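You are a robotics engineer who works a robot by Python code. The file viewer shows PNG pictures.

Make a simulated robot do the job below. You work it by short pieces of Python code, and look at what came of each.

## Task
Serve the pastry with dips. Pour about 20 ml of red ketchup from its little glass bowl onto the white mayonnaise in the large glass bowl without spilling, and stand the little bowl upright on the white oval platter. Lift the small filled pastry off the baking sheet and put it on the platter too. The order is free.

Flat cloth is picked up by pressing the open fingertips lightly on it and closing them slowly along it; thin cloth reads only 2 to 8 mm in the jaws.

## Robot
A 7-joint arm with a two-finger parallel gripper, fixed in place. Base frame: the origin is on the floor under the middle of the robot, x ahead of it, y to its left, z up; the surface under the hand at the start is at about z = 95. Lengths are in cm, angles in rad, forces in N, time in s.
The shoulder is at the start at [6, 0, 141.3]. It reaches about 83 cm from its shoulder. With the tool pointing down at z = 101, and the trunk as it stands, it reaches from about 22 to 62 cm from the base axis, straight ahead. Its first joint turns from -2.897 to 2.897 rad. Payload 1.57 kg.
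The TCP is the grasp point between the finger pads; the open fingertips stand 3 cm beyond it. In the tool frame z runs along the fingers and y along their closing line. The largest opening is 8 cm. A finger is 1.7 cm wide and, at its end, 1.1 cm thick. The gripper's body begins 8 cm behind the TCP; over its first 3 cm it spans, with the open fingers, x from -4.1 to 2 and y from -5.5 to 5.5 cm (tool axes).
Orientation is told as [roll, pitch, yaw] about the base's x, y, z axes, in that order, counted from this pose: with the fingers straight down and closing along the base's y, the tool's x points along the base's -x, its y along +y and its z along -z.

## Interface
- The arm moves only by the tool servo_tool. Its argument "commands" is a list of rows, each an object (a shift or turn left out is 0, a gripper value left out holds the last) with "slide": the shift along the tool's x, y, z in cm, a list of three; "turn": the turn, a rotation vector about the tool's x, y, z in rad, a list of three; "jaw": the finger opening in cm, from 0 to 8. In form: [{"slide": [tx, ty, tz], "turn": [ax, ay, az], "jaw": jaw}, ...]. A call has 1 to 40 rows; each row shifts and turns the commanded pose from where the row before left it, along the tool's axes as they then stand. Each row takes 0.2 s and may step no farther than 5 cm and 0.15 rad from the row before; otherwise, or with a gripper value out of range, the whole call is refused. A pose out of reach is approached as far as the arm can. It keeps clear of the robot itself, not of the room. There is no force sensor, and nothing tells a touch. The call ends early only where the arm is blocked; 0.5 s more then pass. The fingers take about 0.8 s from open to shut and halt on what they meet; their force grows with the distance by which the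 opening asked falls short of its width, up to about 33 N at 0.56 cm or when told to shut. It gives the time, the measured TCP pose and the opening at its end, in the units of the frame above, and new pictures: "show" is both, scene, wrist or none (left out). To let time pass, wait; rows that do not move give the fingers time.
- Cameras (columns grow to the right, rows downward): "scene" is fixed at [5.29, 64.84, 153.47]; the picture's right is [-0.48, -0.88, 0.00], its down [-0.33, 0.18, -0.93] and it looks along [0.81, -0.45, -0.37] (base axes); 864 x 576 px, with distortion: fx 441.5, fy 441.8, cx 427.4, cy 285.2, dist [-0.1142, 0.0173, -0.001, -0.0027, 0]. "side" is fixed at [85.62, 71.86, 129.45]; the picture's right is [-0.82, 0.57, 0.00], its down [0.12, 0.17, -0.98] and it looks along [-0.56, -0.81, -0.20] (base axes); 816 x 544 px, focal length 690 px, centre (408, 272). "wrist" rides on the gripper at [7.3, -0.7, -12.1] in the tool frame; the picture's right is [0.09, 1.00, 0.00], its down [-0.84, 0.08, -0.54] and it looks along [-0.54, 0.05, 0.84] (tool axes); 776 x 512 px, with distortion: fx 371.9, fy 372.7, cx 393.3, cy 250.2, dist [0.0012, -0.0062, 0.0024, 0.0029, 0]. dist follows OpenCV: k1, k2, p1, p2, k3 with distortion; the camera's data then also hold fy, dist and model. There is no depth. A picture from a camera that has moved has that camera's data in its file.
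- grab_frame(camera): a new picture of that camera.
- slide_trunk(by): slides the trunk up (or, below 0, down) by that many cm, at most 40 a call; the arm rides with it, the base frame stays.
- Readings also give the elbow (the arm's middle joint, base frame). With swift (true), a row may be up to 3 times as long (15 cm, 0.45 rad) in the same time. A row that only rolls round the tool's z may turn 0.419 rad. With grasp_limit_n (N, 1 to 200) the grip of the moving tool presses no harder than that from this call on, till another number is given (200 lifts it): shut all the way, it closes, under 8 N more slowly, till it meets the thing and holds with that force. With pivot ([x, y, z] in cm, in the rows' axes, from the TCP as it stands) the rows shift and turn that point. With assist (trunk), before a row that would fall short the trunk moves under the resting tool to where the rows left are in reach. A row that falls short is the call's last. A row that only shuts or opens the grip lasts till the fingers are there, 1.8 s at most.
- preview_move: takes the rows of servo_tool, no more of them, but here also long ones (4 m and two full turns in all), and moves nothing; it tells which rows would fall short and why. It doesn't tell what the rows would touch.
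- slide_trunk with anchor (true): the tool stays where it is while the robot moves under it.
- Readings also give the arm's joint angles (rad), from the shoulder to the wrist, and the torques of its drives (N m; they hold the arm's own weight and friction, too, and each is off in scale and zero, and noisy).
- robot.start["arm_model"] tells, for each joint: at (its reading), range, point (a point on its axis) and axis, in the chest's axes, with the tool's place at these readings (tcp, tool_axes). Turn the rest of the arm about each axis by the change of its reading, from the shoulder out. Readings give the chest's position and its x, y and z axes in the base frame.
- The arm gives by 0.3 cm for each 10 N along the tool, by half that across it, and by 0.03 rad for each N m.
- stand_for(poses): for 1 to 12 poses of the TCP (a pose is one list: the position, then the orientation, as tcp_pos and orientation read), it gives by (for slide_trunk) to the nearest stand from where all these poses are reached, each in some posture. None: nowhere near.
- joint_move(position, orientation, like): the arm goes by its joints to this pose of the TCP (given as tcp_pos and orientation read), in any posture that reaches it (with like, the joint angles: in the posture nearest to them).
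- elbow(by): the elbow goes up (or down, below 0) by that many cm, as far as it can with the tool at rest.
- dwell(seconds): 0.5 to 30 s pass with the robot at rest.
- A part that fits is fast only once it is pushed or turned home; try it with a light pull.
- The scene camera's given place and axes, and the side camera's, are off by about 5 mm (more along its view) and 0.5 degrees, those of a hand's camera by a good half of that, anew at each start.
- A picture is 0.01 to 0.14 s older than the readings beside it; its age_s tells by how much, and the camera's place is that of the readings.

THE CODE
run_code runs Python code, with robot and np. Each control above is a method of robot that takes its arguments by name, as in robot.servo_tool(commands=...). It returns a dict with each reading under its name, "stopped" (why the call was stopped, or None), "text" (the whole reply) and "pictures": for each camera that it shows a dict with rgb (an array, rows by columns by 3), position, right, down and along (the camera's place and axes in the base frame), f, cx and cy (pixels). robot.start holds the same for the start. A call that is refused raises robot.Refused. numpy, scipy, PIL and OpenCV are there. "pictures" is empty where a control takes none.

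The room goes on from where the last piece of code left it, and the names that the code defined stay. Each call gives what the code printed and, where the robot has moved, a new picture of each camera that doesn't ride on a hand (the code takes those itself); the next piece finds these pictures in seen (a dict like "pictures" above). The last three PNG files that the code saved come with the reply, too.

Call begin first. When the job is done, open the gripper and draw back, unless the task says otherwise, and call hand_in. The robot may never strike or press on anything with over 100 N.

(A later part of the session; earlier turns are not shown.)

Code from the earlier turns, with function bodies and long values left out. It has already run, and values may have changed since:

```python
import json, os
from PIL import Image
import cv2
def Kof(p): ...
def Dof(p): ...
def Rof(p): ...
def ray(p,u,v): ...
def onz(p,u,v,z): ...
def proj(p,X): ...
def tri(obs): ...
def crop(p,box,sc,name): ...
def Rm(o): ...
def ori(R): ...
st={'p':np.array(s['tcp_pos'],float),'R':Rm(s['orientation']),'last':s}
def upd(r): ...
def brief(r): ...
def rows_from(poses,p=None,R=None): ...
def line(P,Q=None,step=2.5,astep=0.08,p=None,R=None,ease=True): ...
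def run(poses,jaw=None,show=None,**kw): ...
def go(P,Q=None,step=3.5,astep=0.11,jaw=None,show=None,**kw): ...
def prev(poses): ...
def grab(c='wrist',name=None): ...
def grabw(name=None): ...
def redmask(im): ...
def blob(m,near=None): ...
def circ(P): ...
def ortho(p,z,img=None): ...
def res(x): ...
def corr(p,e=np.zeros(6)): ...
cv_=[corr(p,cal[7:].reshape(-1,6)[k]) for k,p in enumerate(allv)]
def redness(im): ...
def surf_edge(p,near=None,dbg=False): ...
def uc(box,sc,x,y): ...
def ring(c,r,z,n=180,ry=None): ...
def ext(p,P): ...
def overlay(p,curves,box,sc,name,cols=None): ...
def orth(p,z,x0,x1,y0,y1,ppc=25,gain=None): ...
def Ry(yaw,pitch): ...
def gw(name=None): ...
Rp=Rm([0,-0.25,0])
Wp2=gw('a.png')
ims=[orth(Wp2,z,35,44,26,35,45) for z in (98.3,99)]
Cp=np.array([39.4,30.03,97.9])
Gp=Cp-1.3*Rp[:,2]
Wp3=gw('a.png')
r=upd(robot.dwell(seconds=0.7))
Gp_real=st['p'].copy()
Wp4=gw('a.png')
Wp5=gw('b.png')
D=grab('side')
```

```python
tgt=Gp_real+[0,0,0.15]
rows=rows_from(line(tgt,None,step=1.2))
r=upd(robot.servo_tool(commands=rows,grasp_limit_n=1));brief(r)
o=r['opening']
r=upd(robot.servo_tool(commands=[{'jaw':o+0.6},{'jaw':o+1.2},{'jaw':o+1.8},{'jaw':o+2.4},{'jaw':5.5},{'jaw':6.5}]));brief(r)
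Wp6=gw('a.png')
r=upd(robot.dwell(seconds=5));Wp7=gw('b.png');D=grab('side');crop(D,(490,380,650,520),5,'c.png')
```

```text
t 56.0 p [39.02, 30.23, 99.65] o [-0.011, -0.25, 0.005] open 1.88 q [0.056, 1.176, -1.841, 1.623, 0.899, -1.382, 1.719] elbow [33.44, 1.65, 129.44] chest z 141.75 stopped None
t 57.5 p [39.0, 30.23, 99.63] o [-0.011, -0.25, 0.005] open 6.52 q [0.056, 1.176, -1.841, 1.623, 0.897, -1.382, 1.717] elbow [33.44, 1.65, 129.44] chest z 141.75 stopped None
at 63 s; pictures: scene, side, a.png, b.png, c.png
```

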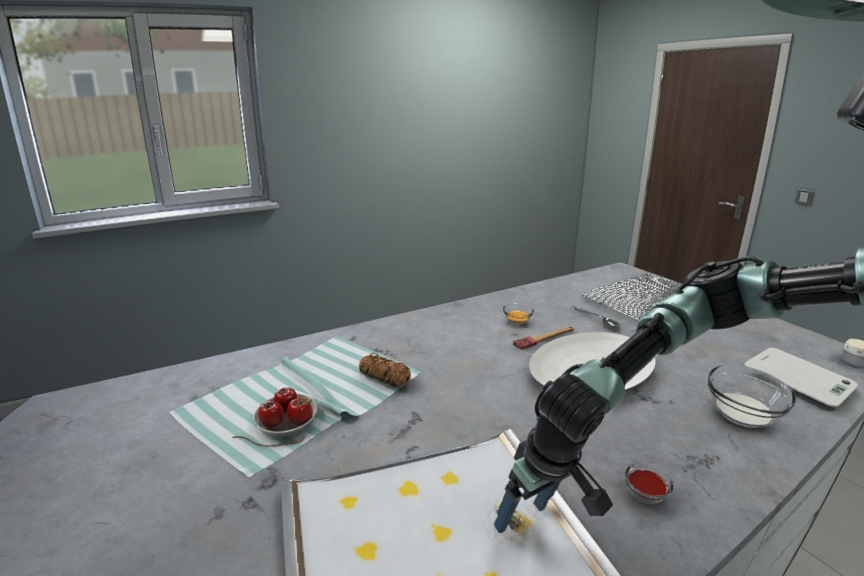

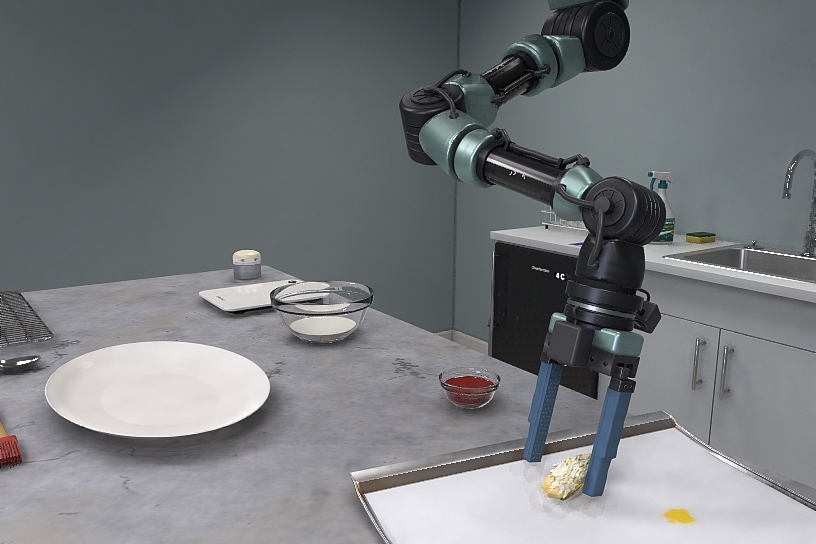

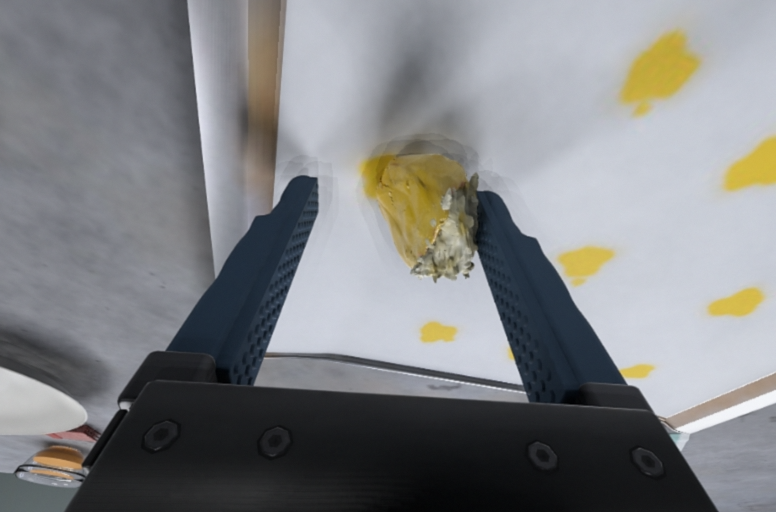

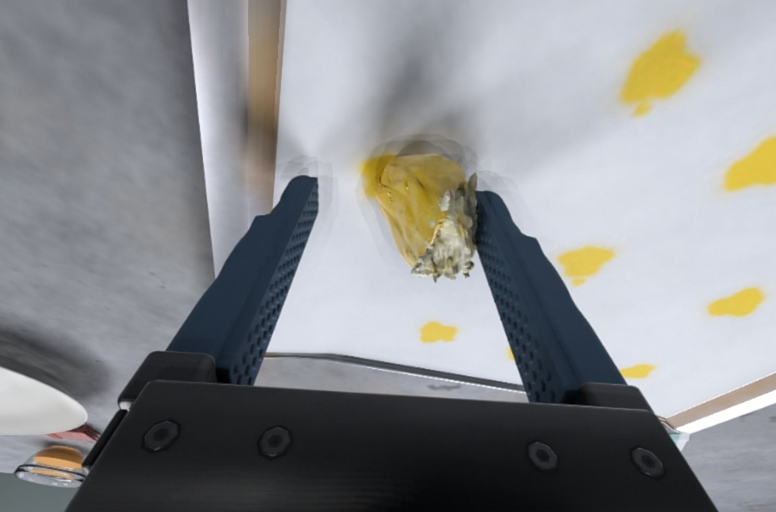

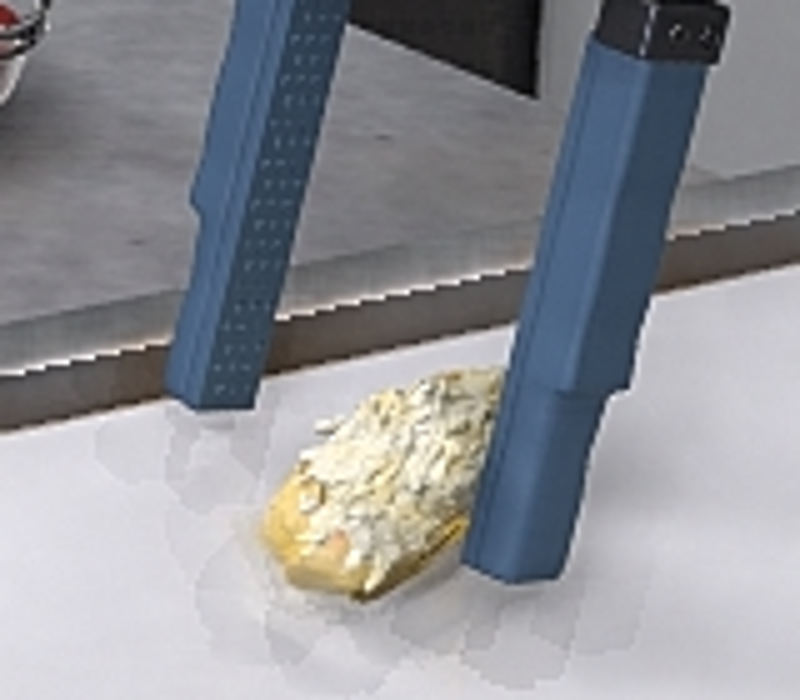

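```python
ims=[np.array(crop(p,(320,125,500,305),3,'a.png')) for p in (Wp3,Wp4,Wp5,Wp7)]
Image.fromarray(np.vstack([np.hstack(ims[:2]),np.hstack(ims[2:])])).save('a.png')
S=grab('scene');crop(S,(480,480,570,550),9,'b.png')
print(os.listdir('pics')[:50])
```

```text
['001_scene.png', '054_scene.json', '029_wrist.png', '063_wrist.json', '053_wrist.png', '033_wrist.json', '074_scene.png', '009_scene.png', '020_wrist.png', '009_side.png', '000_scene.png', '036_wrist.png', '072_wrist.png', '057_wrist.json', '067_scene.png', '033_wrist.png', '048_side.json', '009_scene.json', '042_wrist.png', '030_scene.json', '043_scene.json', '073_side.json', '004_side.json', '059_scene.png', '000_wrist.json', '027_scene.png', '000_scene.json', '059_side.png', '053_wrist.json', '058_side.png', '030_side.json', '065_wrist.png', '074_side.json', '029_wrist.json', '004_side.png', '039_wrist.json', '054_scene.png', '048_scene.png', '001_side.png', '059_scene.json', '001_side.json', '016_scene.png', '074_scene.json', '027_side.png', '008_wrist.png', '013_wrist.png', '016_side.json', '027_scene.json', '067_side.png', '054_side.json']
at 63 s; pictures: a.png, b.png
```

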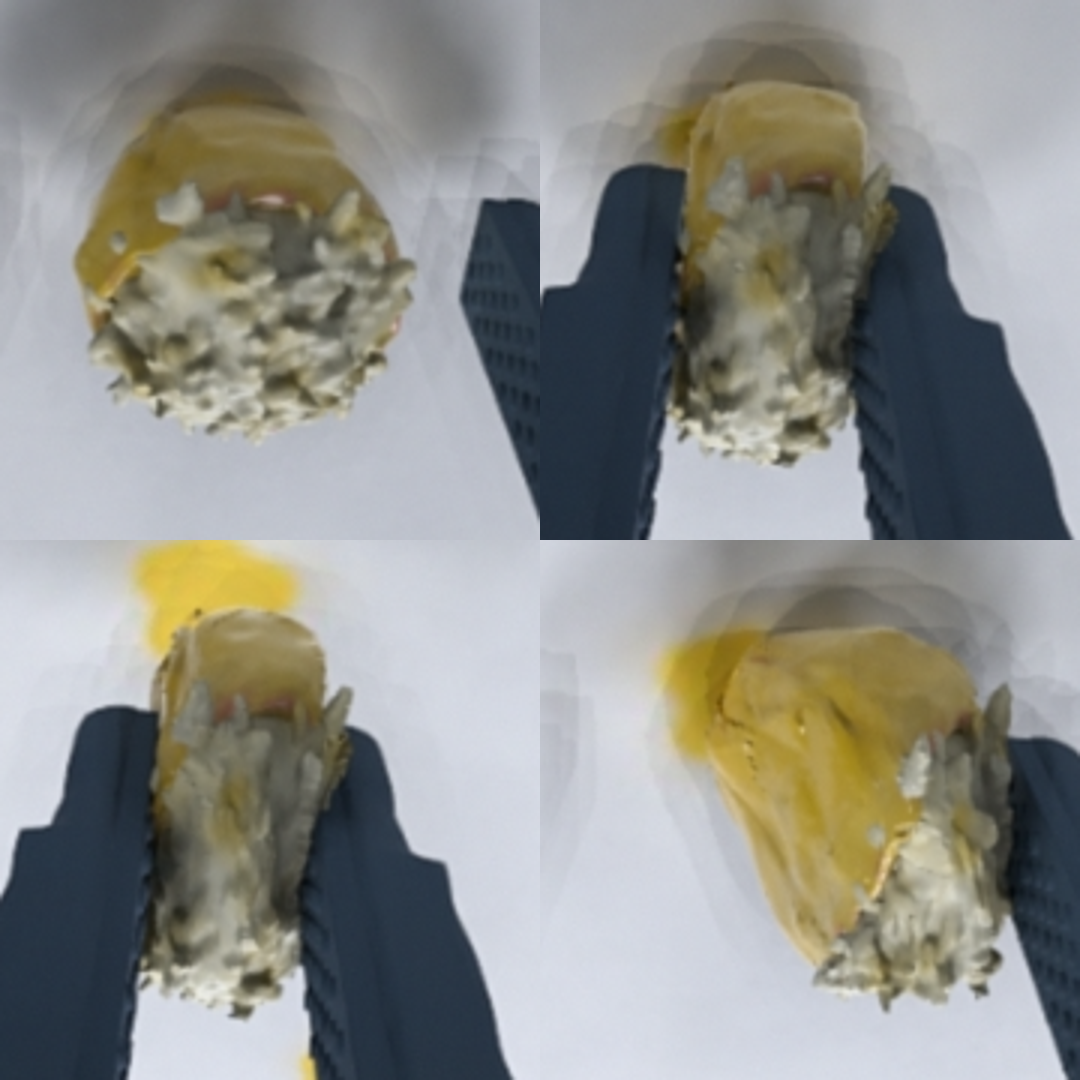

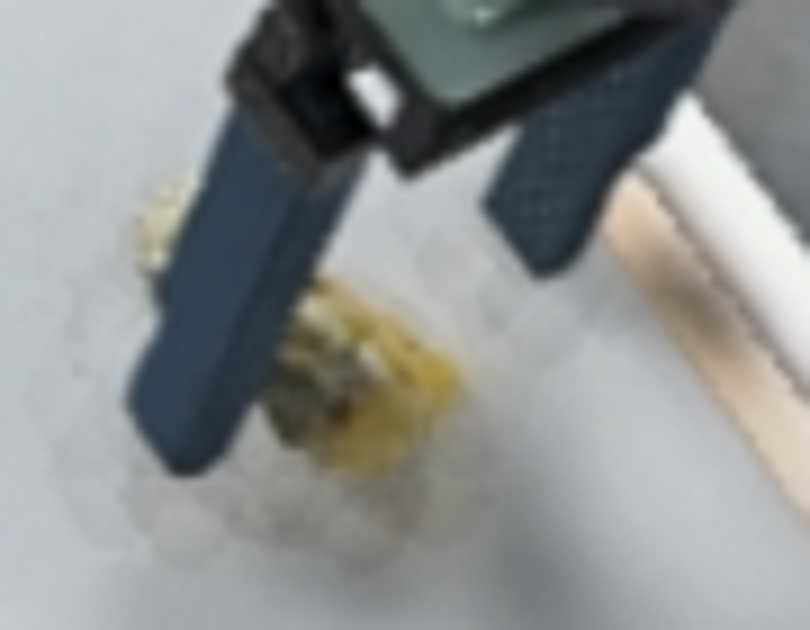

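```python
rows=[{'slide':[0,0.2,0],'jaw':6.5+1.5*(i+1)/7} for i in range(7)]
r=upd(robot.servo_tool(commands=rows));brief(r);upd(robot.dwell(seconds=1));gw('a.png')
go(st['p']+[0,0,6],None,step=1.5)
go([40,32,107],Rm([0,0.45,0]));upd(robot.dwell(seconds=0.5));Wq1=gw('b.png')
Image.fromarray(orth(Wq1,96.8,34,46,26,38,60)).save('c.png')
```

```text
t 64.2 p [39.06, 31.62, 99.61] o [-0.011, -0.25, 0.005] open 7.75 q [0.003, 1.182, -1.827, 1.573, 0.916, -1.374, 1.717] elbow [33.7, 2.88, 129.6] chest z 141.75 stopped None
t 66.9 p [39.22, 31.56, 105.61] o [-0.011, -0.25, 0.005] open 7.74 q [0.033, 1.272, -1.744, 1.688, 1.002, -1.489, 1.726] elbow [34.64, 2.03, 132.11] chest z 141.52 stopped None
t 69.2 p [39.87, 31.93, 107.0] o [0.004, 0.447, 0.001] open 7.74 q [-0.127, 1.216, -1.454, 0.981, 1.614, -1.669, 1.105] elbow [33.84, 6.7, 131.73] chest z 141.48 stopped None
at 70 s; pictures: scene, side, a.png, b.png, c.png
```

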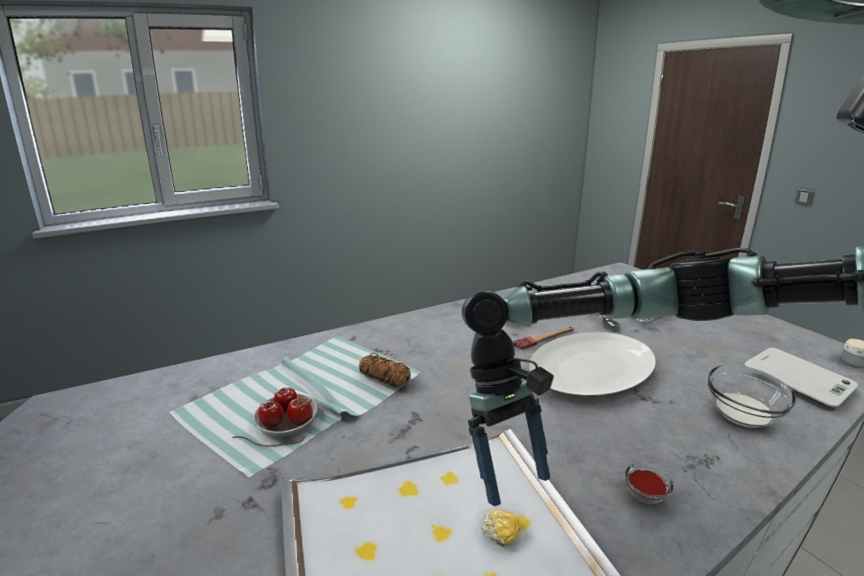

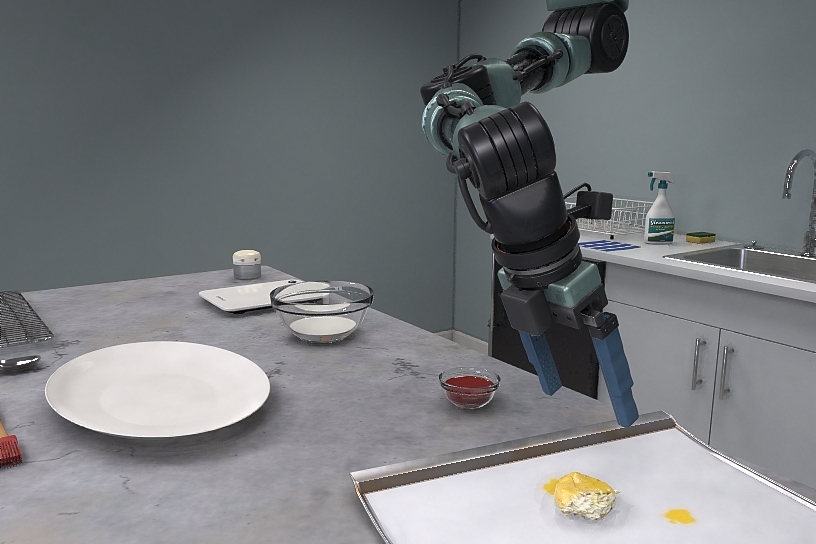

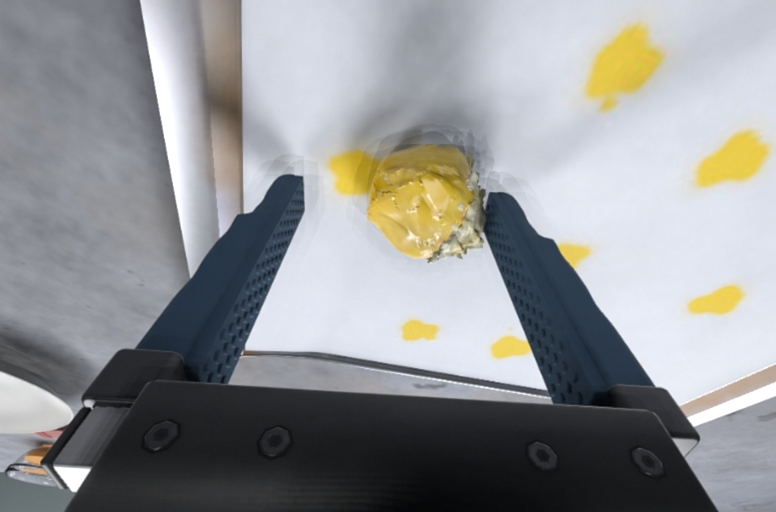

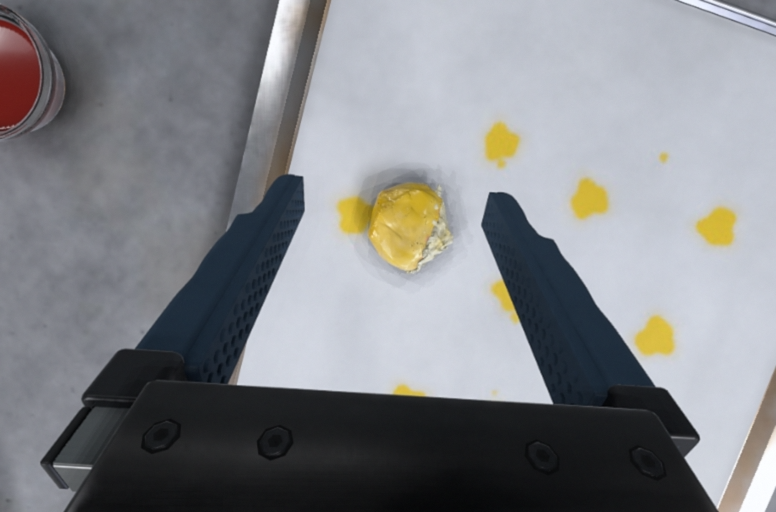

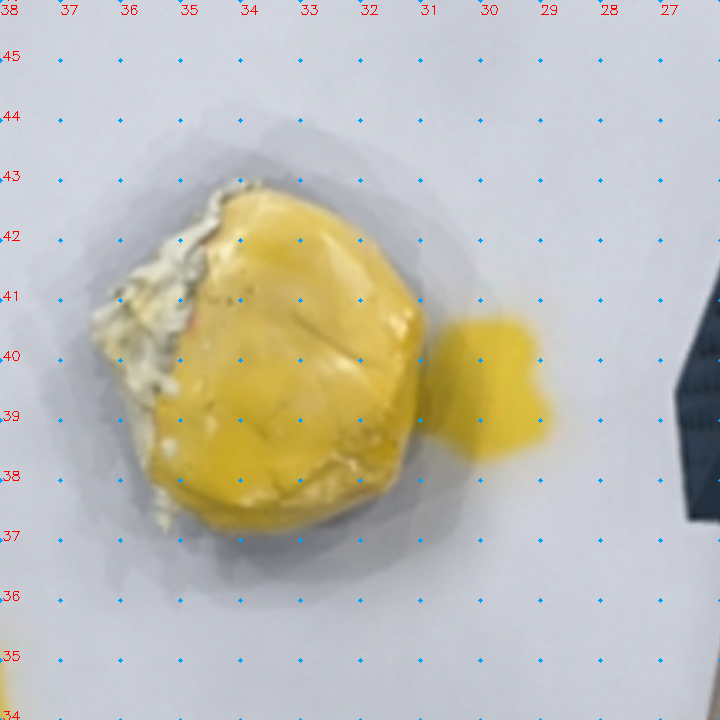

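```python
def spots(p):
    a=p['rgb'].astype(float);m=((a[...,0]-a[...,2]>60)&(a[...,1]-a[...,2]>50)).astype(np.uint8)
    n,l,stt,c=cv2.connectedComponentsWithStats(m);return [(c[i],stt[i,4]) for i in range(1,n) if stt[i,4]>150]
vs=[cv_[0],Wp2,Wp3,Wq1,cv_[10],cv_[9],cv_[1]]
ref=[onz(cv_[0],*c,95.4) for c,a in spots(cv_[0])]
for X in ref:
    ob=[]
    for p in vs:
        for c,a in spots(p):
            if np.linalg.norm(onz(p,*c,95.4)-X)<0.6 and 20<c[0]<755: ob.append((p,*c))
    if len(ob)>2: print(tri(ob))
# original pastry size from side view
print('orig top',tri([(cv_[0],396,183),(cv_[1],710,212),(cv_[10],690,262)]))
crop(seen['side'],(520,450,650,540),7,'a.png')
Rq=Rm([0,0,1.43])
prev([(np.array([40,33.6,105.]),Rq),(np.array([40,33.6,98.8]),Rq)])
```

```text
(array([33.92, 39.28, 95.2 ]), [0.08, 0.16, 0.11, 0.11])
(array([37.14, 45.94, 95.19]), [0.09, 0.12, 0.13])
(array([46.62, 52.35, 95.31]), [0.09, 0.13, 0.09, 0.11])
(array([52.78, 34.47, 95.43]), [0.02, 0.11, 0.08, 0.04, 0.01])
(array([54.11, 41.67, 95.38]), [0.02, 0.02, 0.02, 0.01])
orig top (array([39.6 , 30.3 , 98.76]), [0.02, 0.06, 0.06])
every row is in reach
at 70 s; pictures: scene, side, a.png
```

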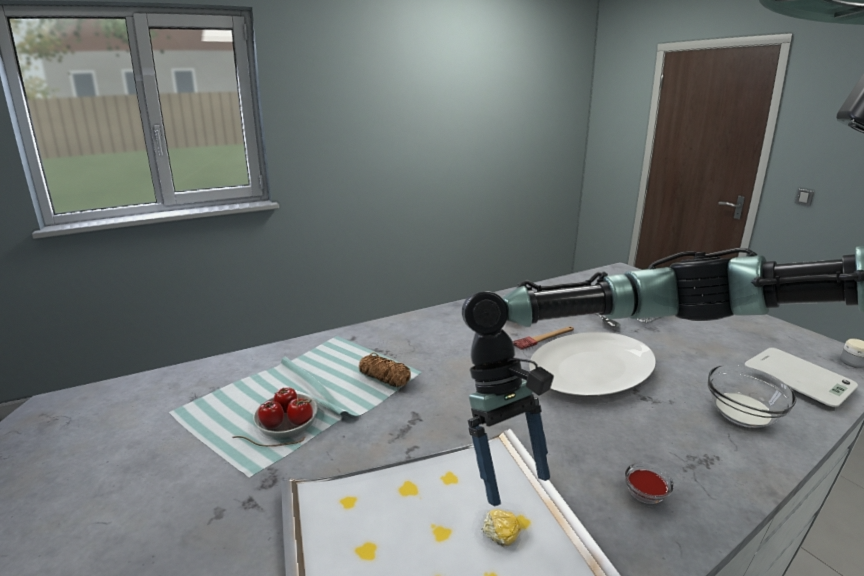

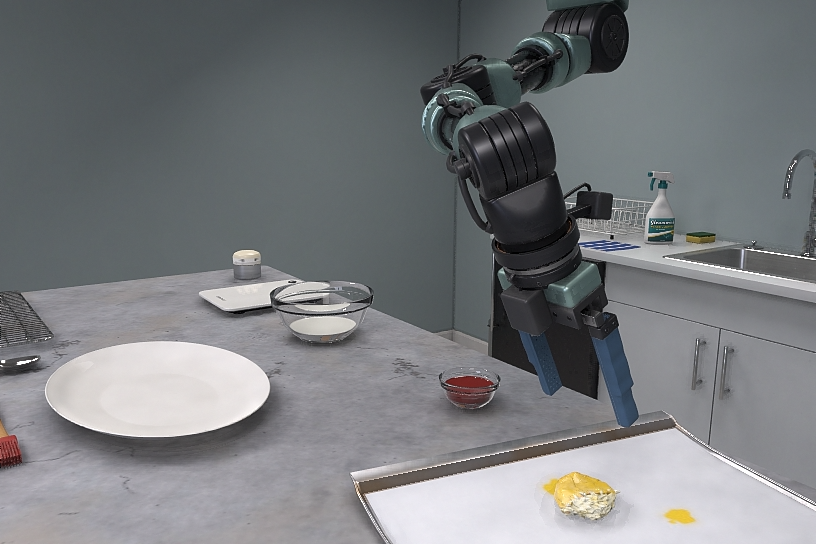

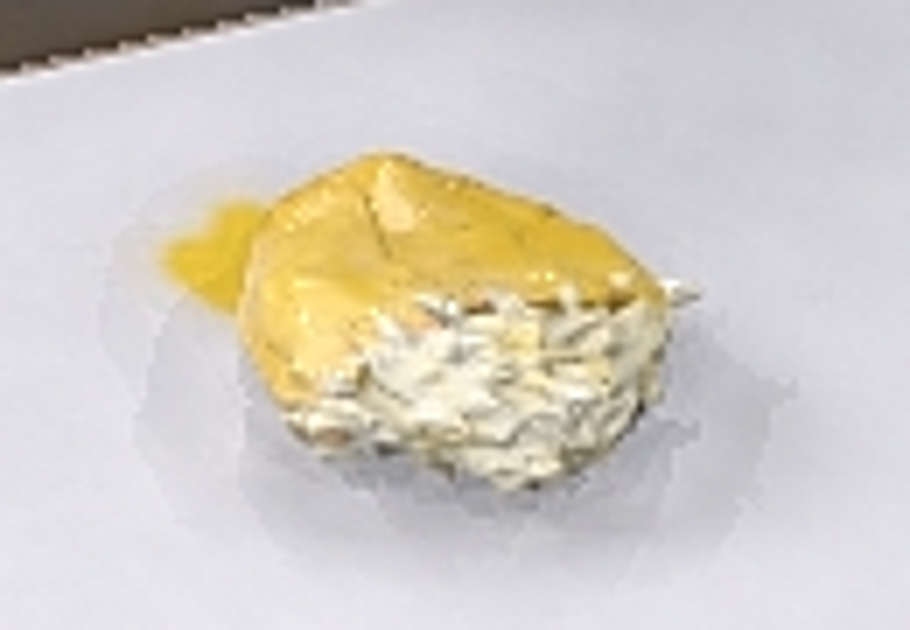

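```python
go([40,33.7,105],Rq,jaw=8.0,grasp_limit_n=5);upd(robot.dwell(seconds=0.5));Wq2=gw('a.png')
Image.fromarray(orth(Wq2,96.8,34,46,27,39,60)).save('c.png')
```

```text
t 74.3 p [40.01, 33.78, 105.05] o [0.005, 0.003, 1.428] open 7.74 q [-0.059, 1.278, -1.667, 1.382, 1.304, -1.428, 0.044] elbow [34.24, 4.57, 132.91] chest z 141.68 stopped None
at 75 s; pictures: scene, side, a.png, c.png
```

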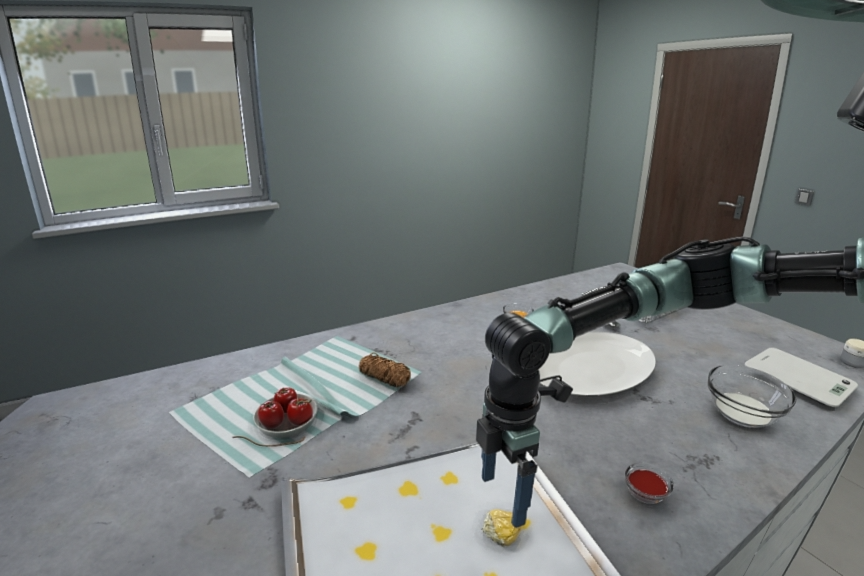

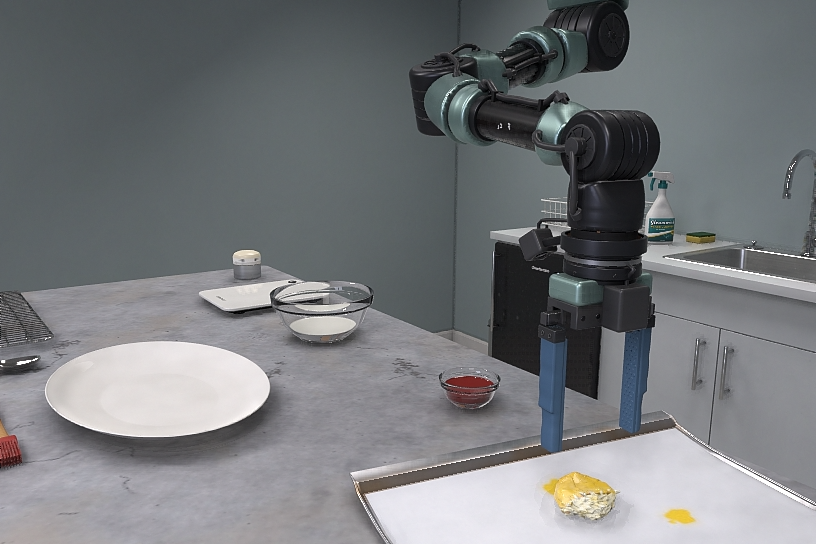

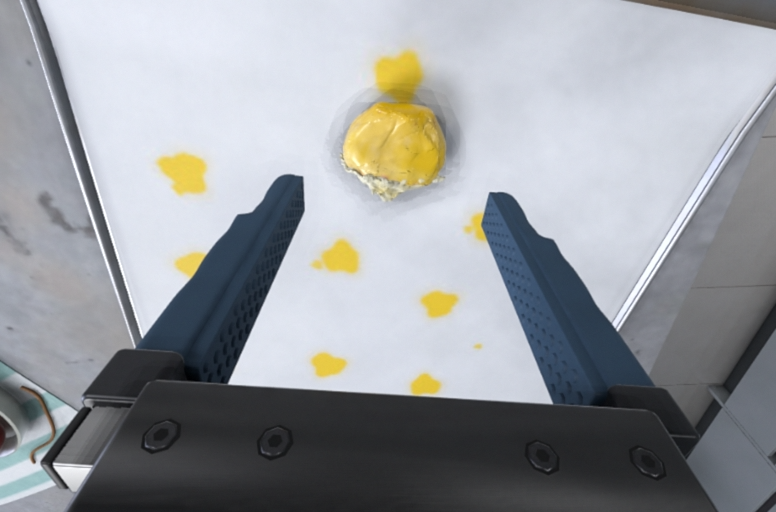

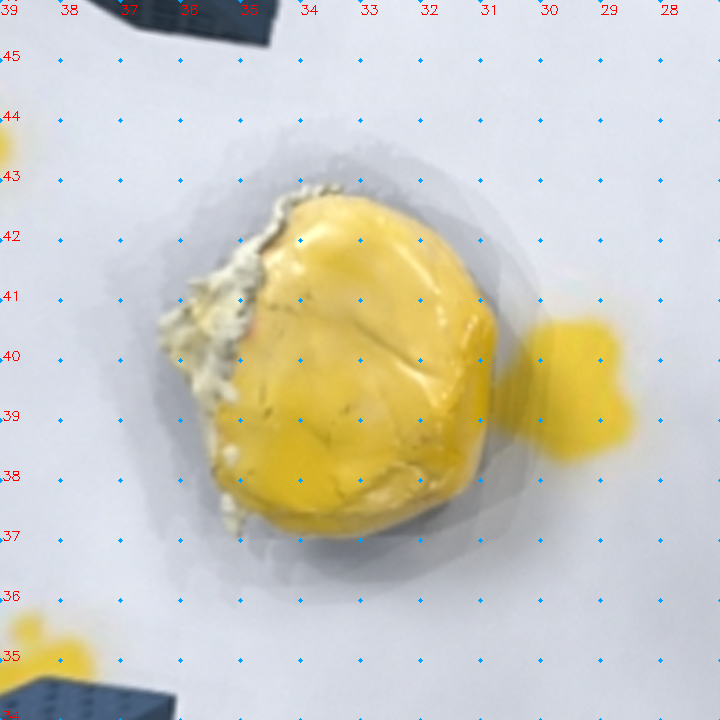

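```python
Rq=Rm([0,0,1.47])
go([39.95,33.5,98.85],Rq,step=1.5)
def jaw(v,n=3,**k):
    r=upd(robot.servo_tool(commands=[{'jaw':float(v)}]+[{}]*n,**k));print('jaw',v,'->',r['opening'],'t',r['time']);return r
def tile(ims,name,cols=3):
    ims=list(ims)
    while len(ims)%cols: ims.append(np.zeros_like(ims[0]))
    Image.fromarray(np.vstack([np.hstack(ims[i:i+cols]) for i in range(0,len(ims),cols)])).save(name)
def cw(p,box=(290,110,500,290),sc=2): return np.array(crop(p,box,sc,'/tmp/x.png'))
ims=[]
for v in (6.4,5.6,5.2,4.8):
    jaw(v);ims.append(cw(gw()))
tile(ims,'a.png',2);crop(grab('side'),(520,450,650,540),7,'b.png')
```

```text
t 76.5 p [40.06, 33.58, 98.81] o [-0.002, 0.002, 1.472] open 7.74 q [-0.087, 1.173, -1.717, 1.271, 1.222, -1.326, -0.04] elbow [33.05, 5.28, 129.6] chest z 141.68 stopped None
jaw 6.4 -> 6.46 t 78.5
jaw 5.6 -> 5.72 t 80.2
jaw 5.2 -> 5.14 t 81.6
jaw 4.8 -> 4.8 t 83.3
at 83 s; pictures: scene, side, x.png, a.png, b.png
```

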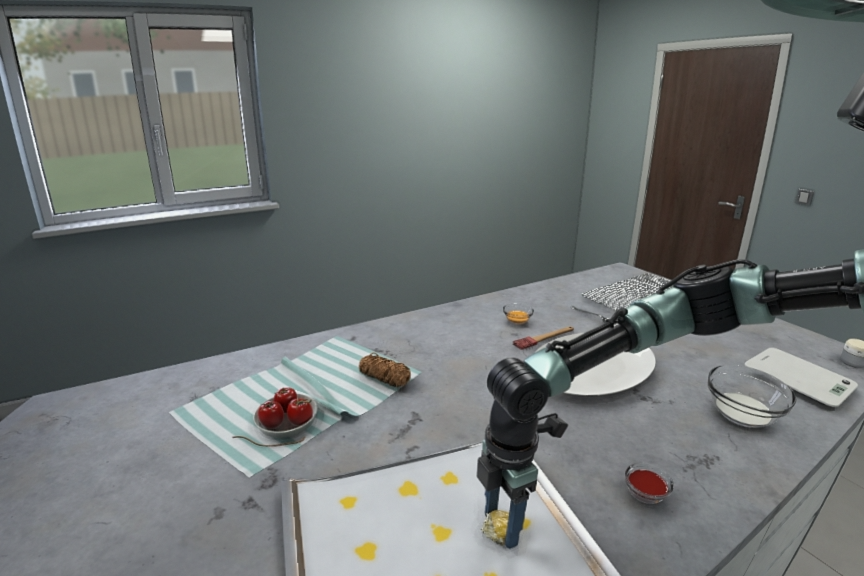

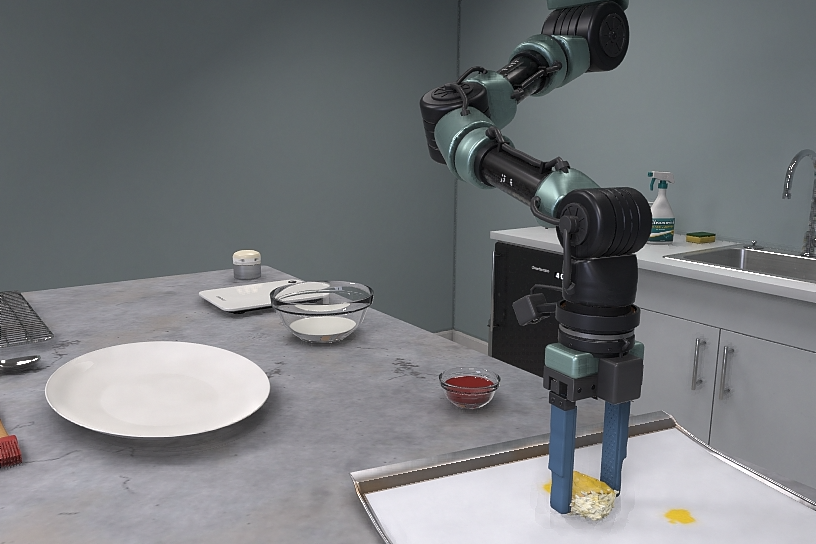

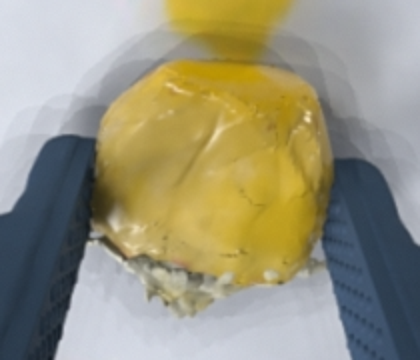

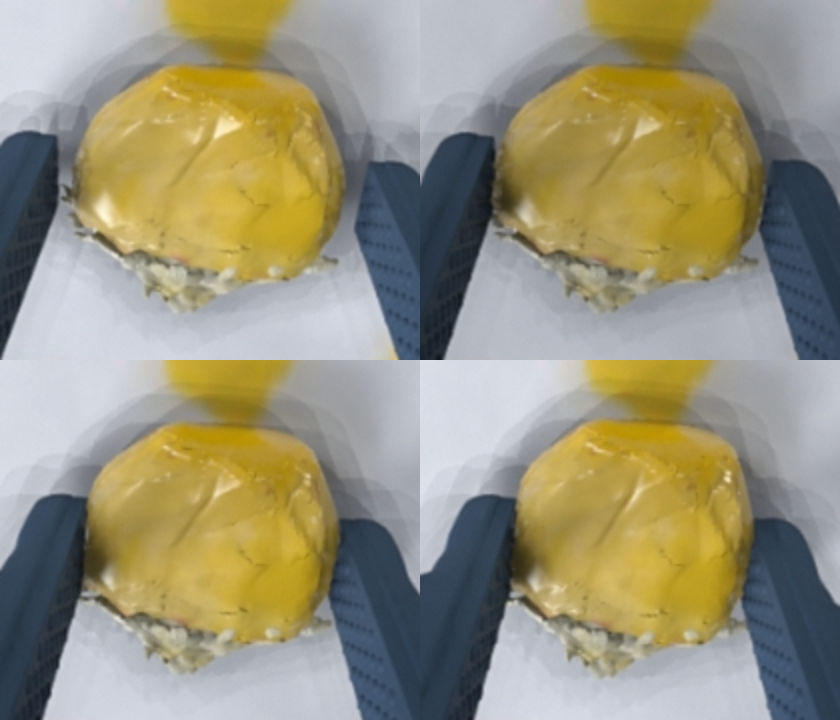

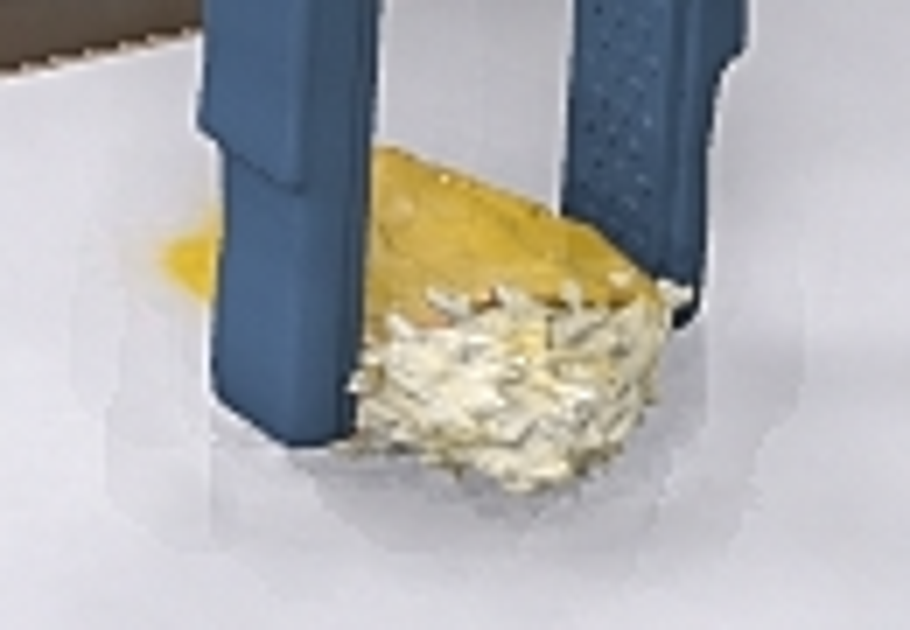

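```python
def cw(p,box=(290,110,500,290),sc=2):
    im=Image.fromarray(p['rgb']).crop(box);return np.array(im.resize((int(im.width*sc),int(im.height*sc)),Image.BICUBIC))
ims=[]
jaw(4.35);ims.append(cw(gw()))
jaw(5.2);ims.append(cw(gw()))
jaw(7.4)
go(st['p']+[0,0,5.5],None,step=2)
Rq2=Rm([0,0,-0.12])
go([40,33.5,104.5],Rq2);upd(robot.dwell(seconds=0.5));Wq3=gw()
tile(ims,'a.png',2);crop(grab('side'),(520,450,650,540),7,'b.png')
Image.fromarray(orth(Wq3,97,34,46,27,39,60)).save('c.png')
```

```text
jaw 4.35 -> 4.3 t 84.9
jaw 5.2 -> 5.19 t 86.1
jaw 7.4 -> 7.41 t 87.3
t 88.7 p [39.86, 33.46, 104.32] o [-0.004, -0.004, 1.472] open 7.41 q [-0.044, 1.264, -1.676, 1.398, 1.278, -1.415, 0.009] elbow [34.18, 4.32, 132.31] chest z 141.64 stopped None
t 93.7 p [40.16, 33.54, 104.54] o [-0.007, -0.004, -0.12] open 7.41 q [-0.049, 1.164, -1.55, 1.384, 1.164, -1.522, 1.56] elbow [33.42, 4.15, 129.77] chest z 141.63 stopped None
at 94 s; pictures: scene, side, a.png, b.png, c.png
```

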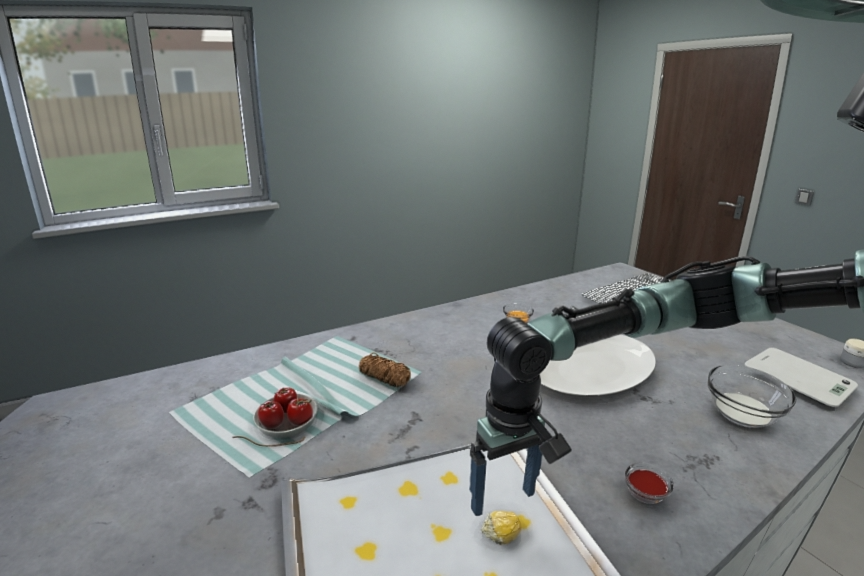

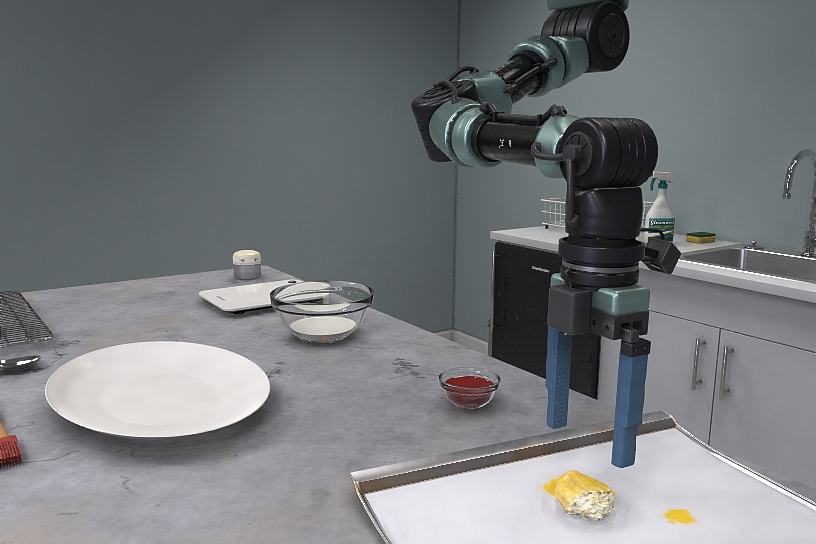

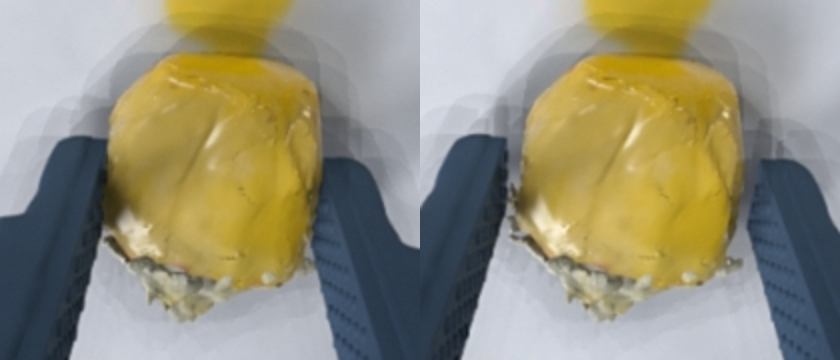

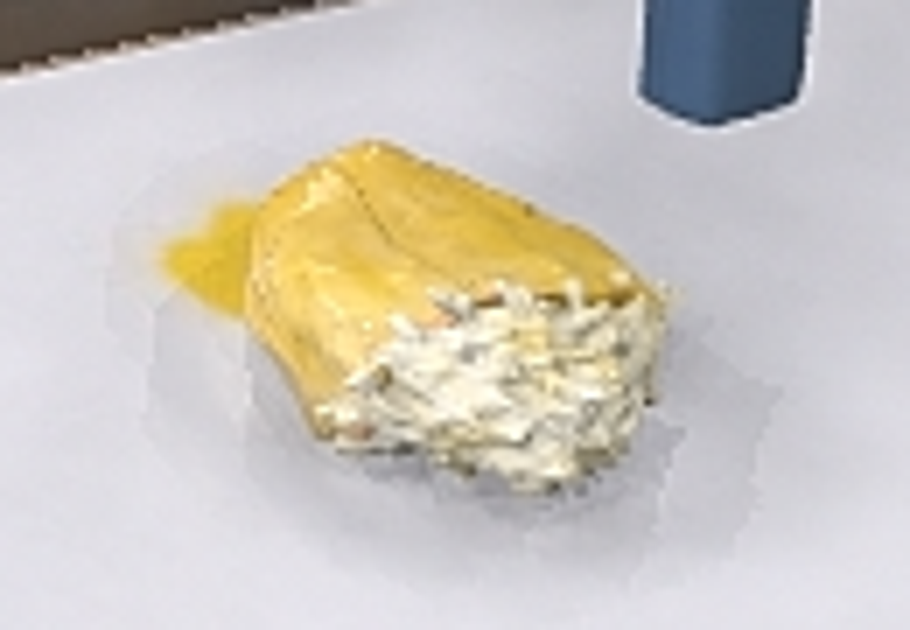

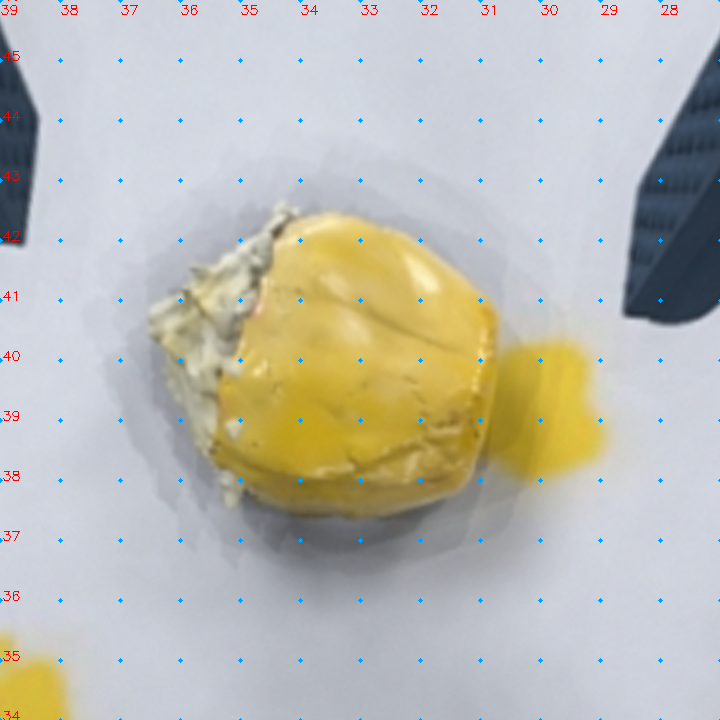

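```python
go([39.85,33.62,98.8],Rq2,step=1.5)
ims=[];sd=[]
for v in (5.8,5.2,4.7,4.2):
    jaw(v);ims.append(cw(gw()));sd.append(cw(grab('side'),(530,450,635,540),4))
tile(ims,'a.png',2);tile(sd,'b.png',2)
```

```text
t 95.9 p [39.77, 33.59, 98.62] o [0.007, 0.004, -0.118] open 7.41 q [-0.075, 1.066, -1.585, 1.279, 1.091, -1.415, 1.513] elbow [31.9, 4.81, 127.01] chest z 141.63 stopped None
jaw 5.8 -> 5.74 t 97.9
jaw 5.2 -> 5.18 t 99.7
jaw 4.7 -> 4.7 t 101.4
jaw 4.2 -> 4.2 t 103.0
at 103 s; pictures: scene, side, a.png, b.png
```

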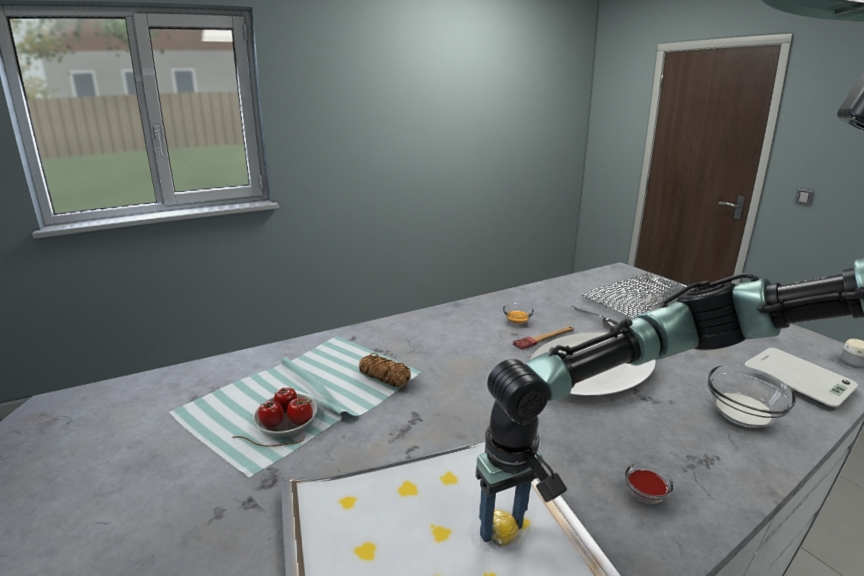

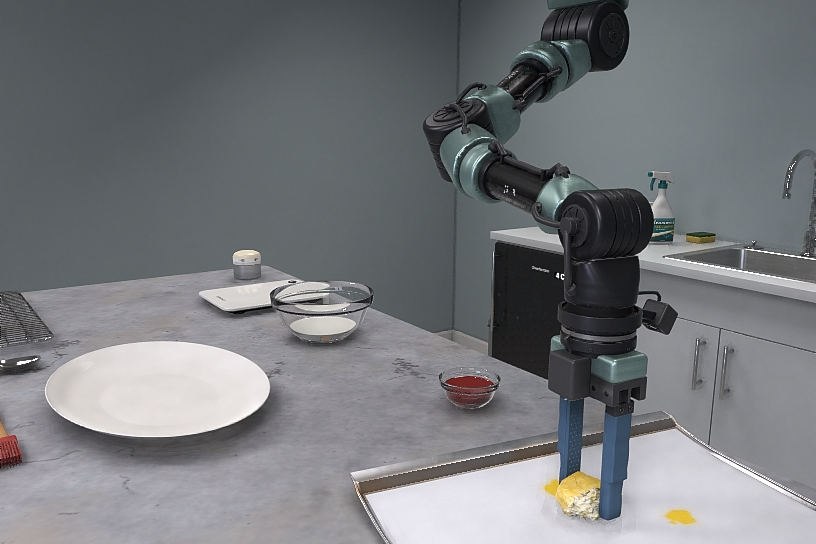

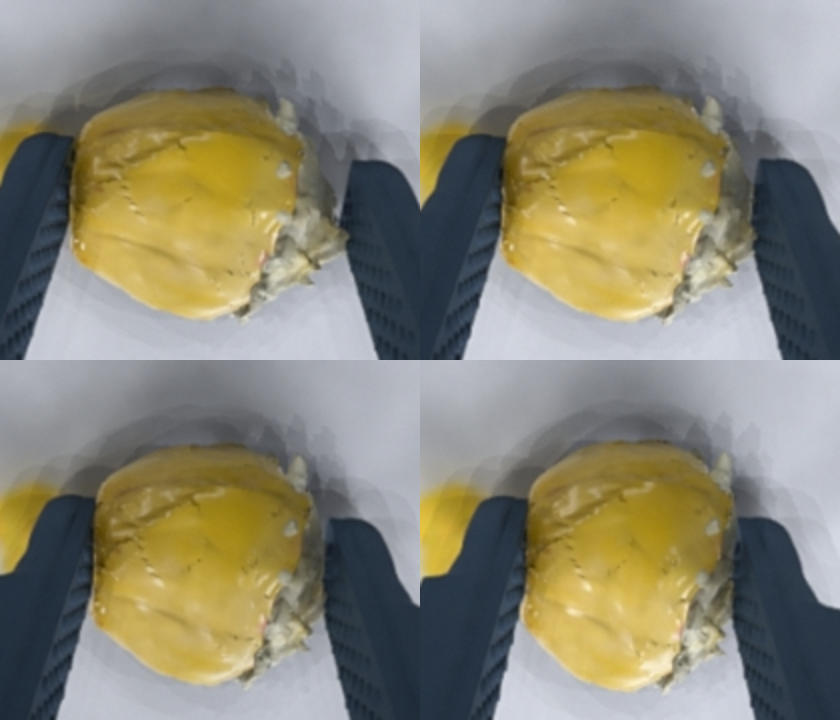

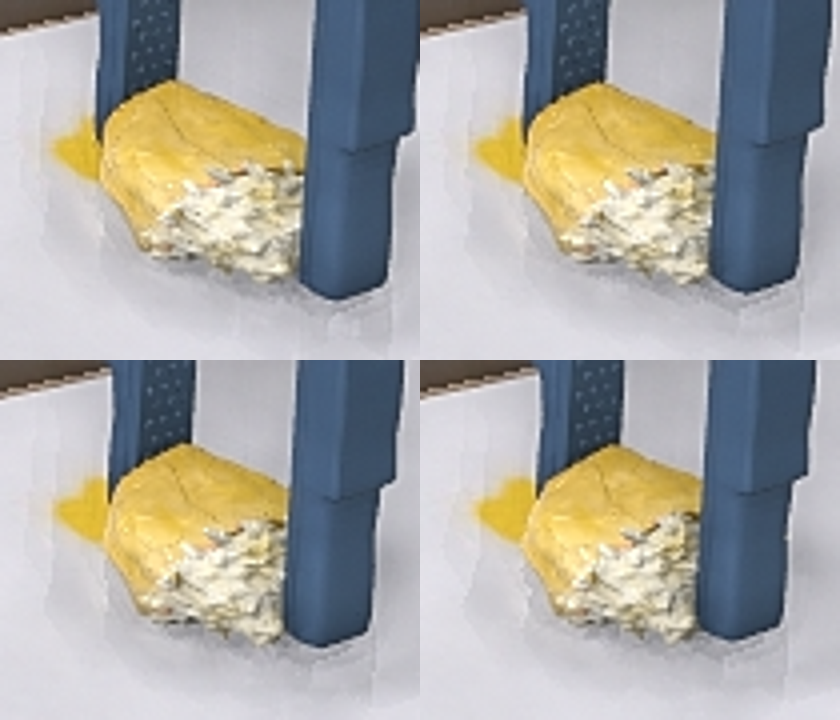

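```python
jaw(3.85);ims=[cw(gw())]
z0=st['p'][2]
go(st['p']+[0,0,0.9],None,step=0.8);ims.append(cw(gw()))
Rq3=Rm([0,0,-1.15])
go([39.3,33.3,z0+0.9],Rq3);ims.append(cw(gw()))
go([39.3,33.3,z0+0.03],Rq3,step=0.4)
jaw(4.6);ims.append(cw(gw()));jaw(7.0)
go(st['p']+[0,0,6],None,step=2);upd(robot.dwell(seconds=0.5));Wq4=gw()
tile(ims,'a.png',2);crop(grab('side'),(520,450,650,540),7,'b.png')
Image.fromarray(orth(Wq4,97.2,34,46,27,39,60)).save('c.png')
```

```text
jaw 3.85 -> 3.85 t 104.2
t 105.1 p [39.63, 33.66, 99.66] o [0.004, 0.001, -0.119] open 3.84 q [-0.07, 1.093, -1.595, 1.299, 1.115, -1.421, 1.527] elbow [32.2, 4.96, 127.62] chest z 141.72 stopped None
t 108.3 p [39.52, 33.14, 99.56] o [-0.006, 0.004, -1.152] open 3.84 q [-0.059, 0.988, -1.471, 1.312, 0.988, -1.511, 2.513] elbow [31.04, 4.66, 125.41] chest z 141.65 stopped None
t 109.4 p [39.3, 33.48, 98.7] o [0.0, -0.003, -1.152] open 3.85 q [-0.072, 0.976, -1.477, 1.3, 0.97, -1.499, 2.52] elbow [30.44, 5.0, 124.81] chest z 141.65 stopped None
jaw 4.6 -> 4.64 t 110.5
jaw 7.0 -> 7.02 t 111.7
t 113.0 p [39.14, 33.38, 104.67] o [0.001, -0.003, -1.152] open 7.02 q [-0.045, 1.054, -1.428, 1.431, 1.035, -1.627, 2.576] elbow [32.06, 4.44, 126.96] chest z 141.54 stopped None
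at 114 s; pictures: scene, side, a.png, b.png, c.png
```

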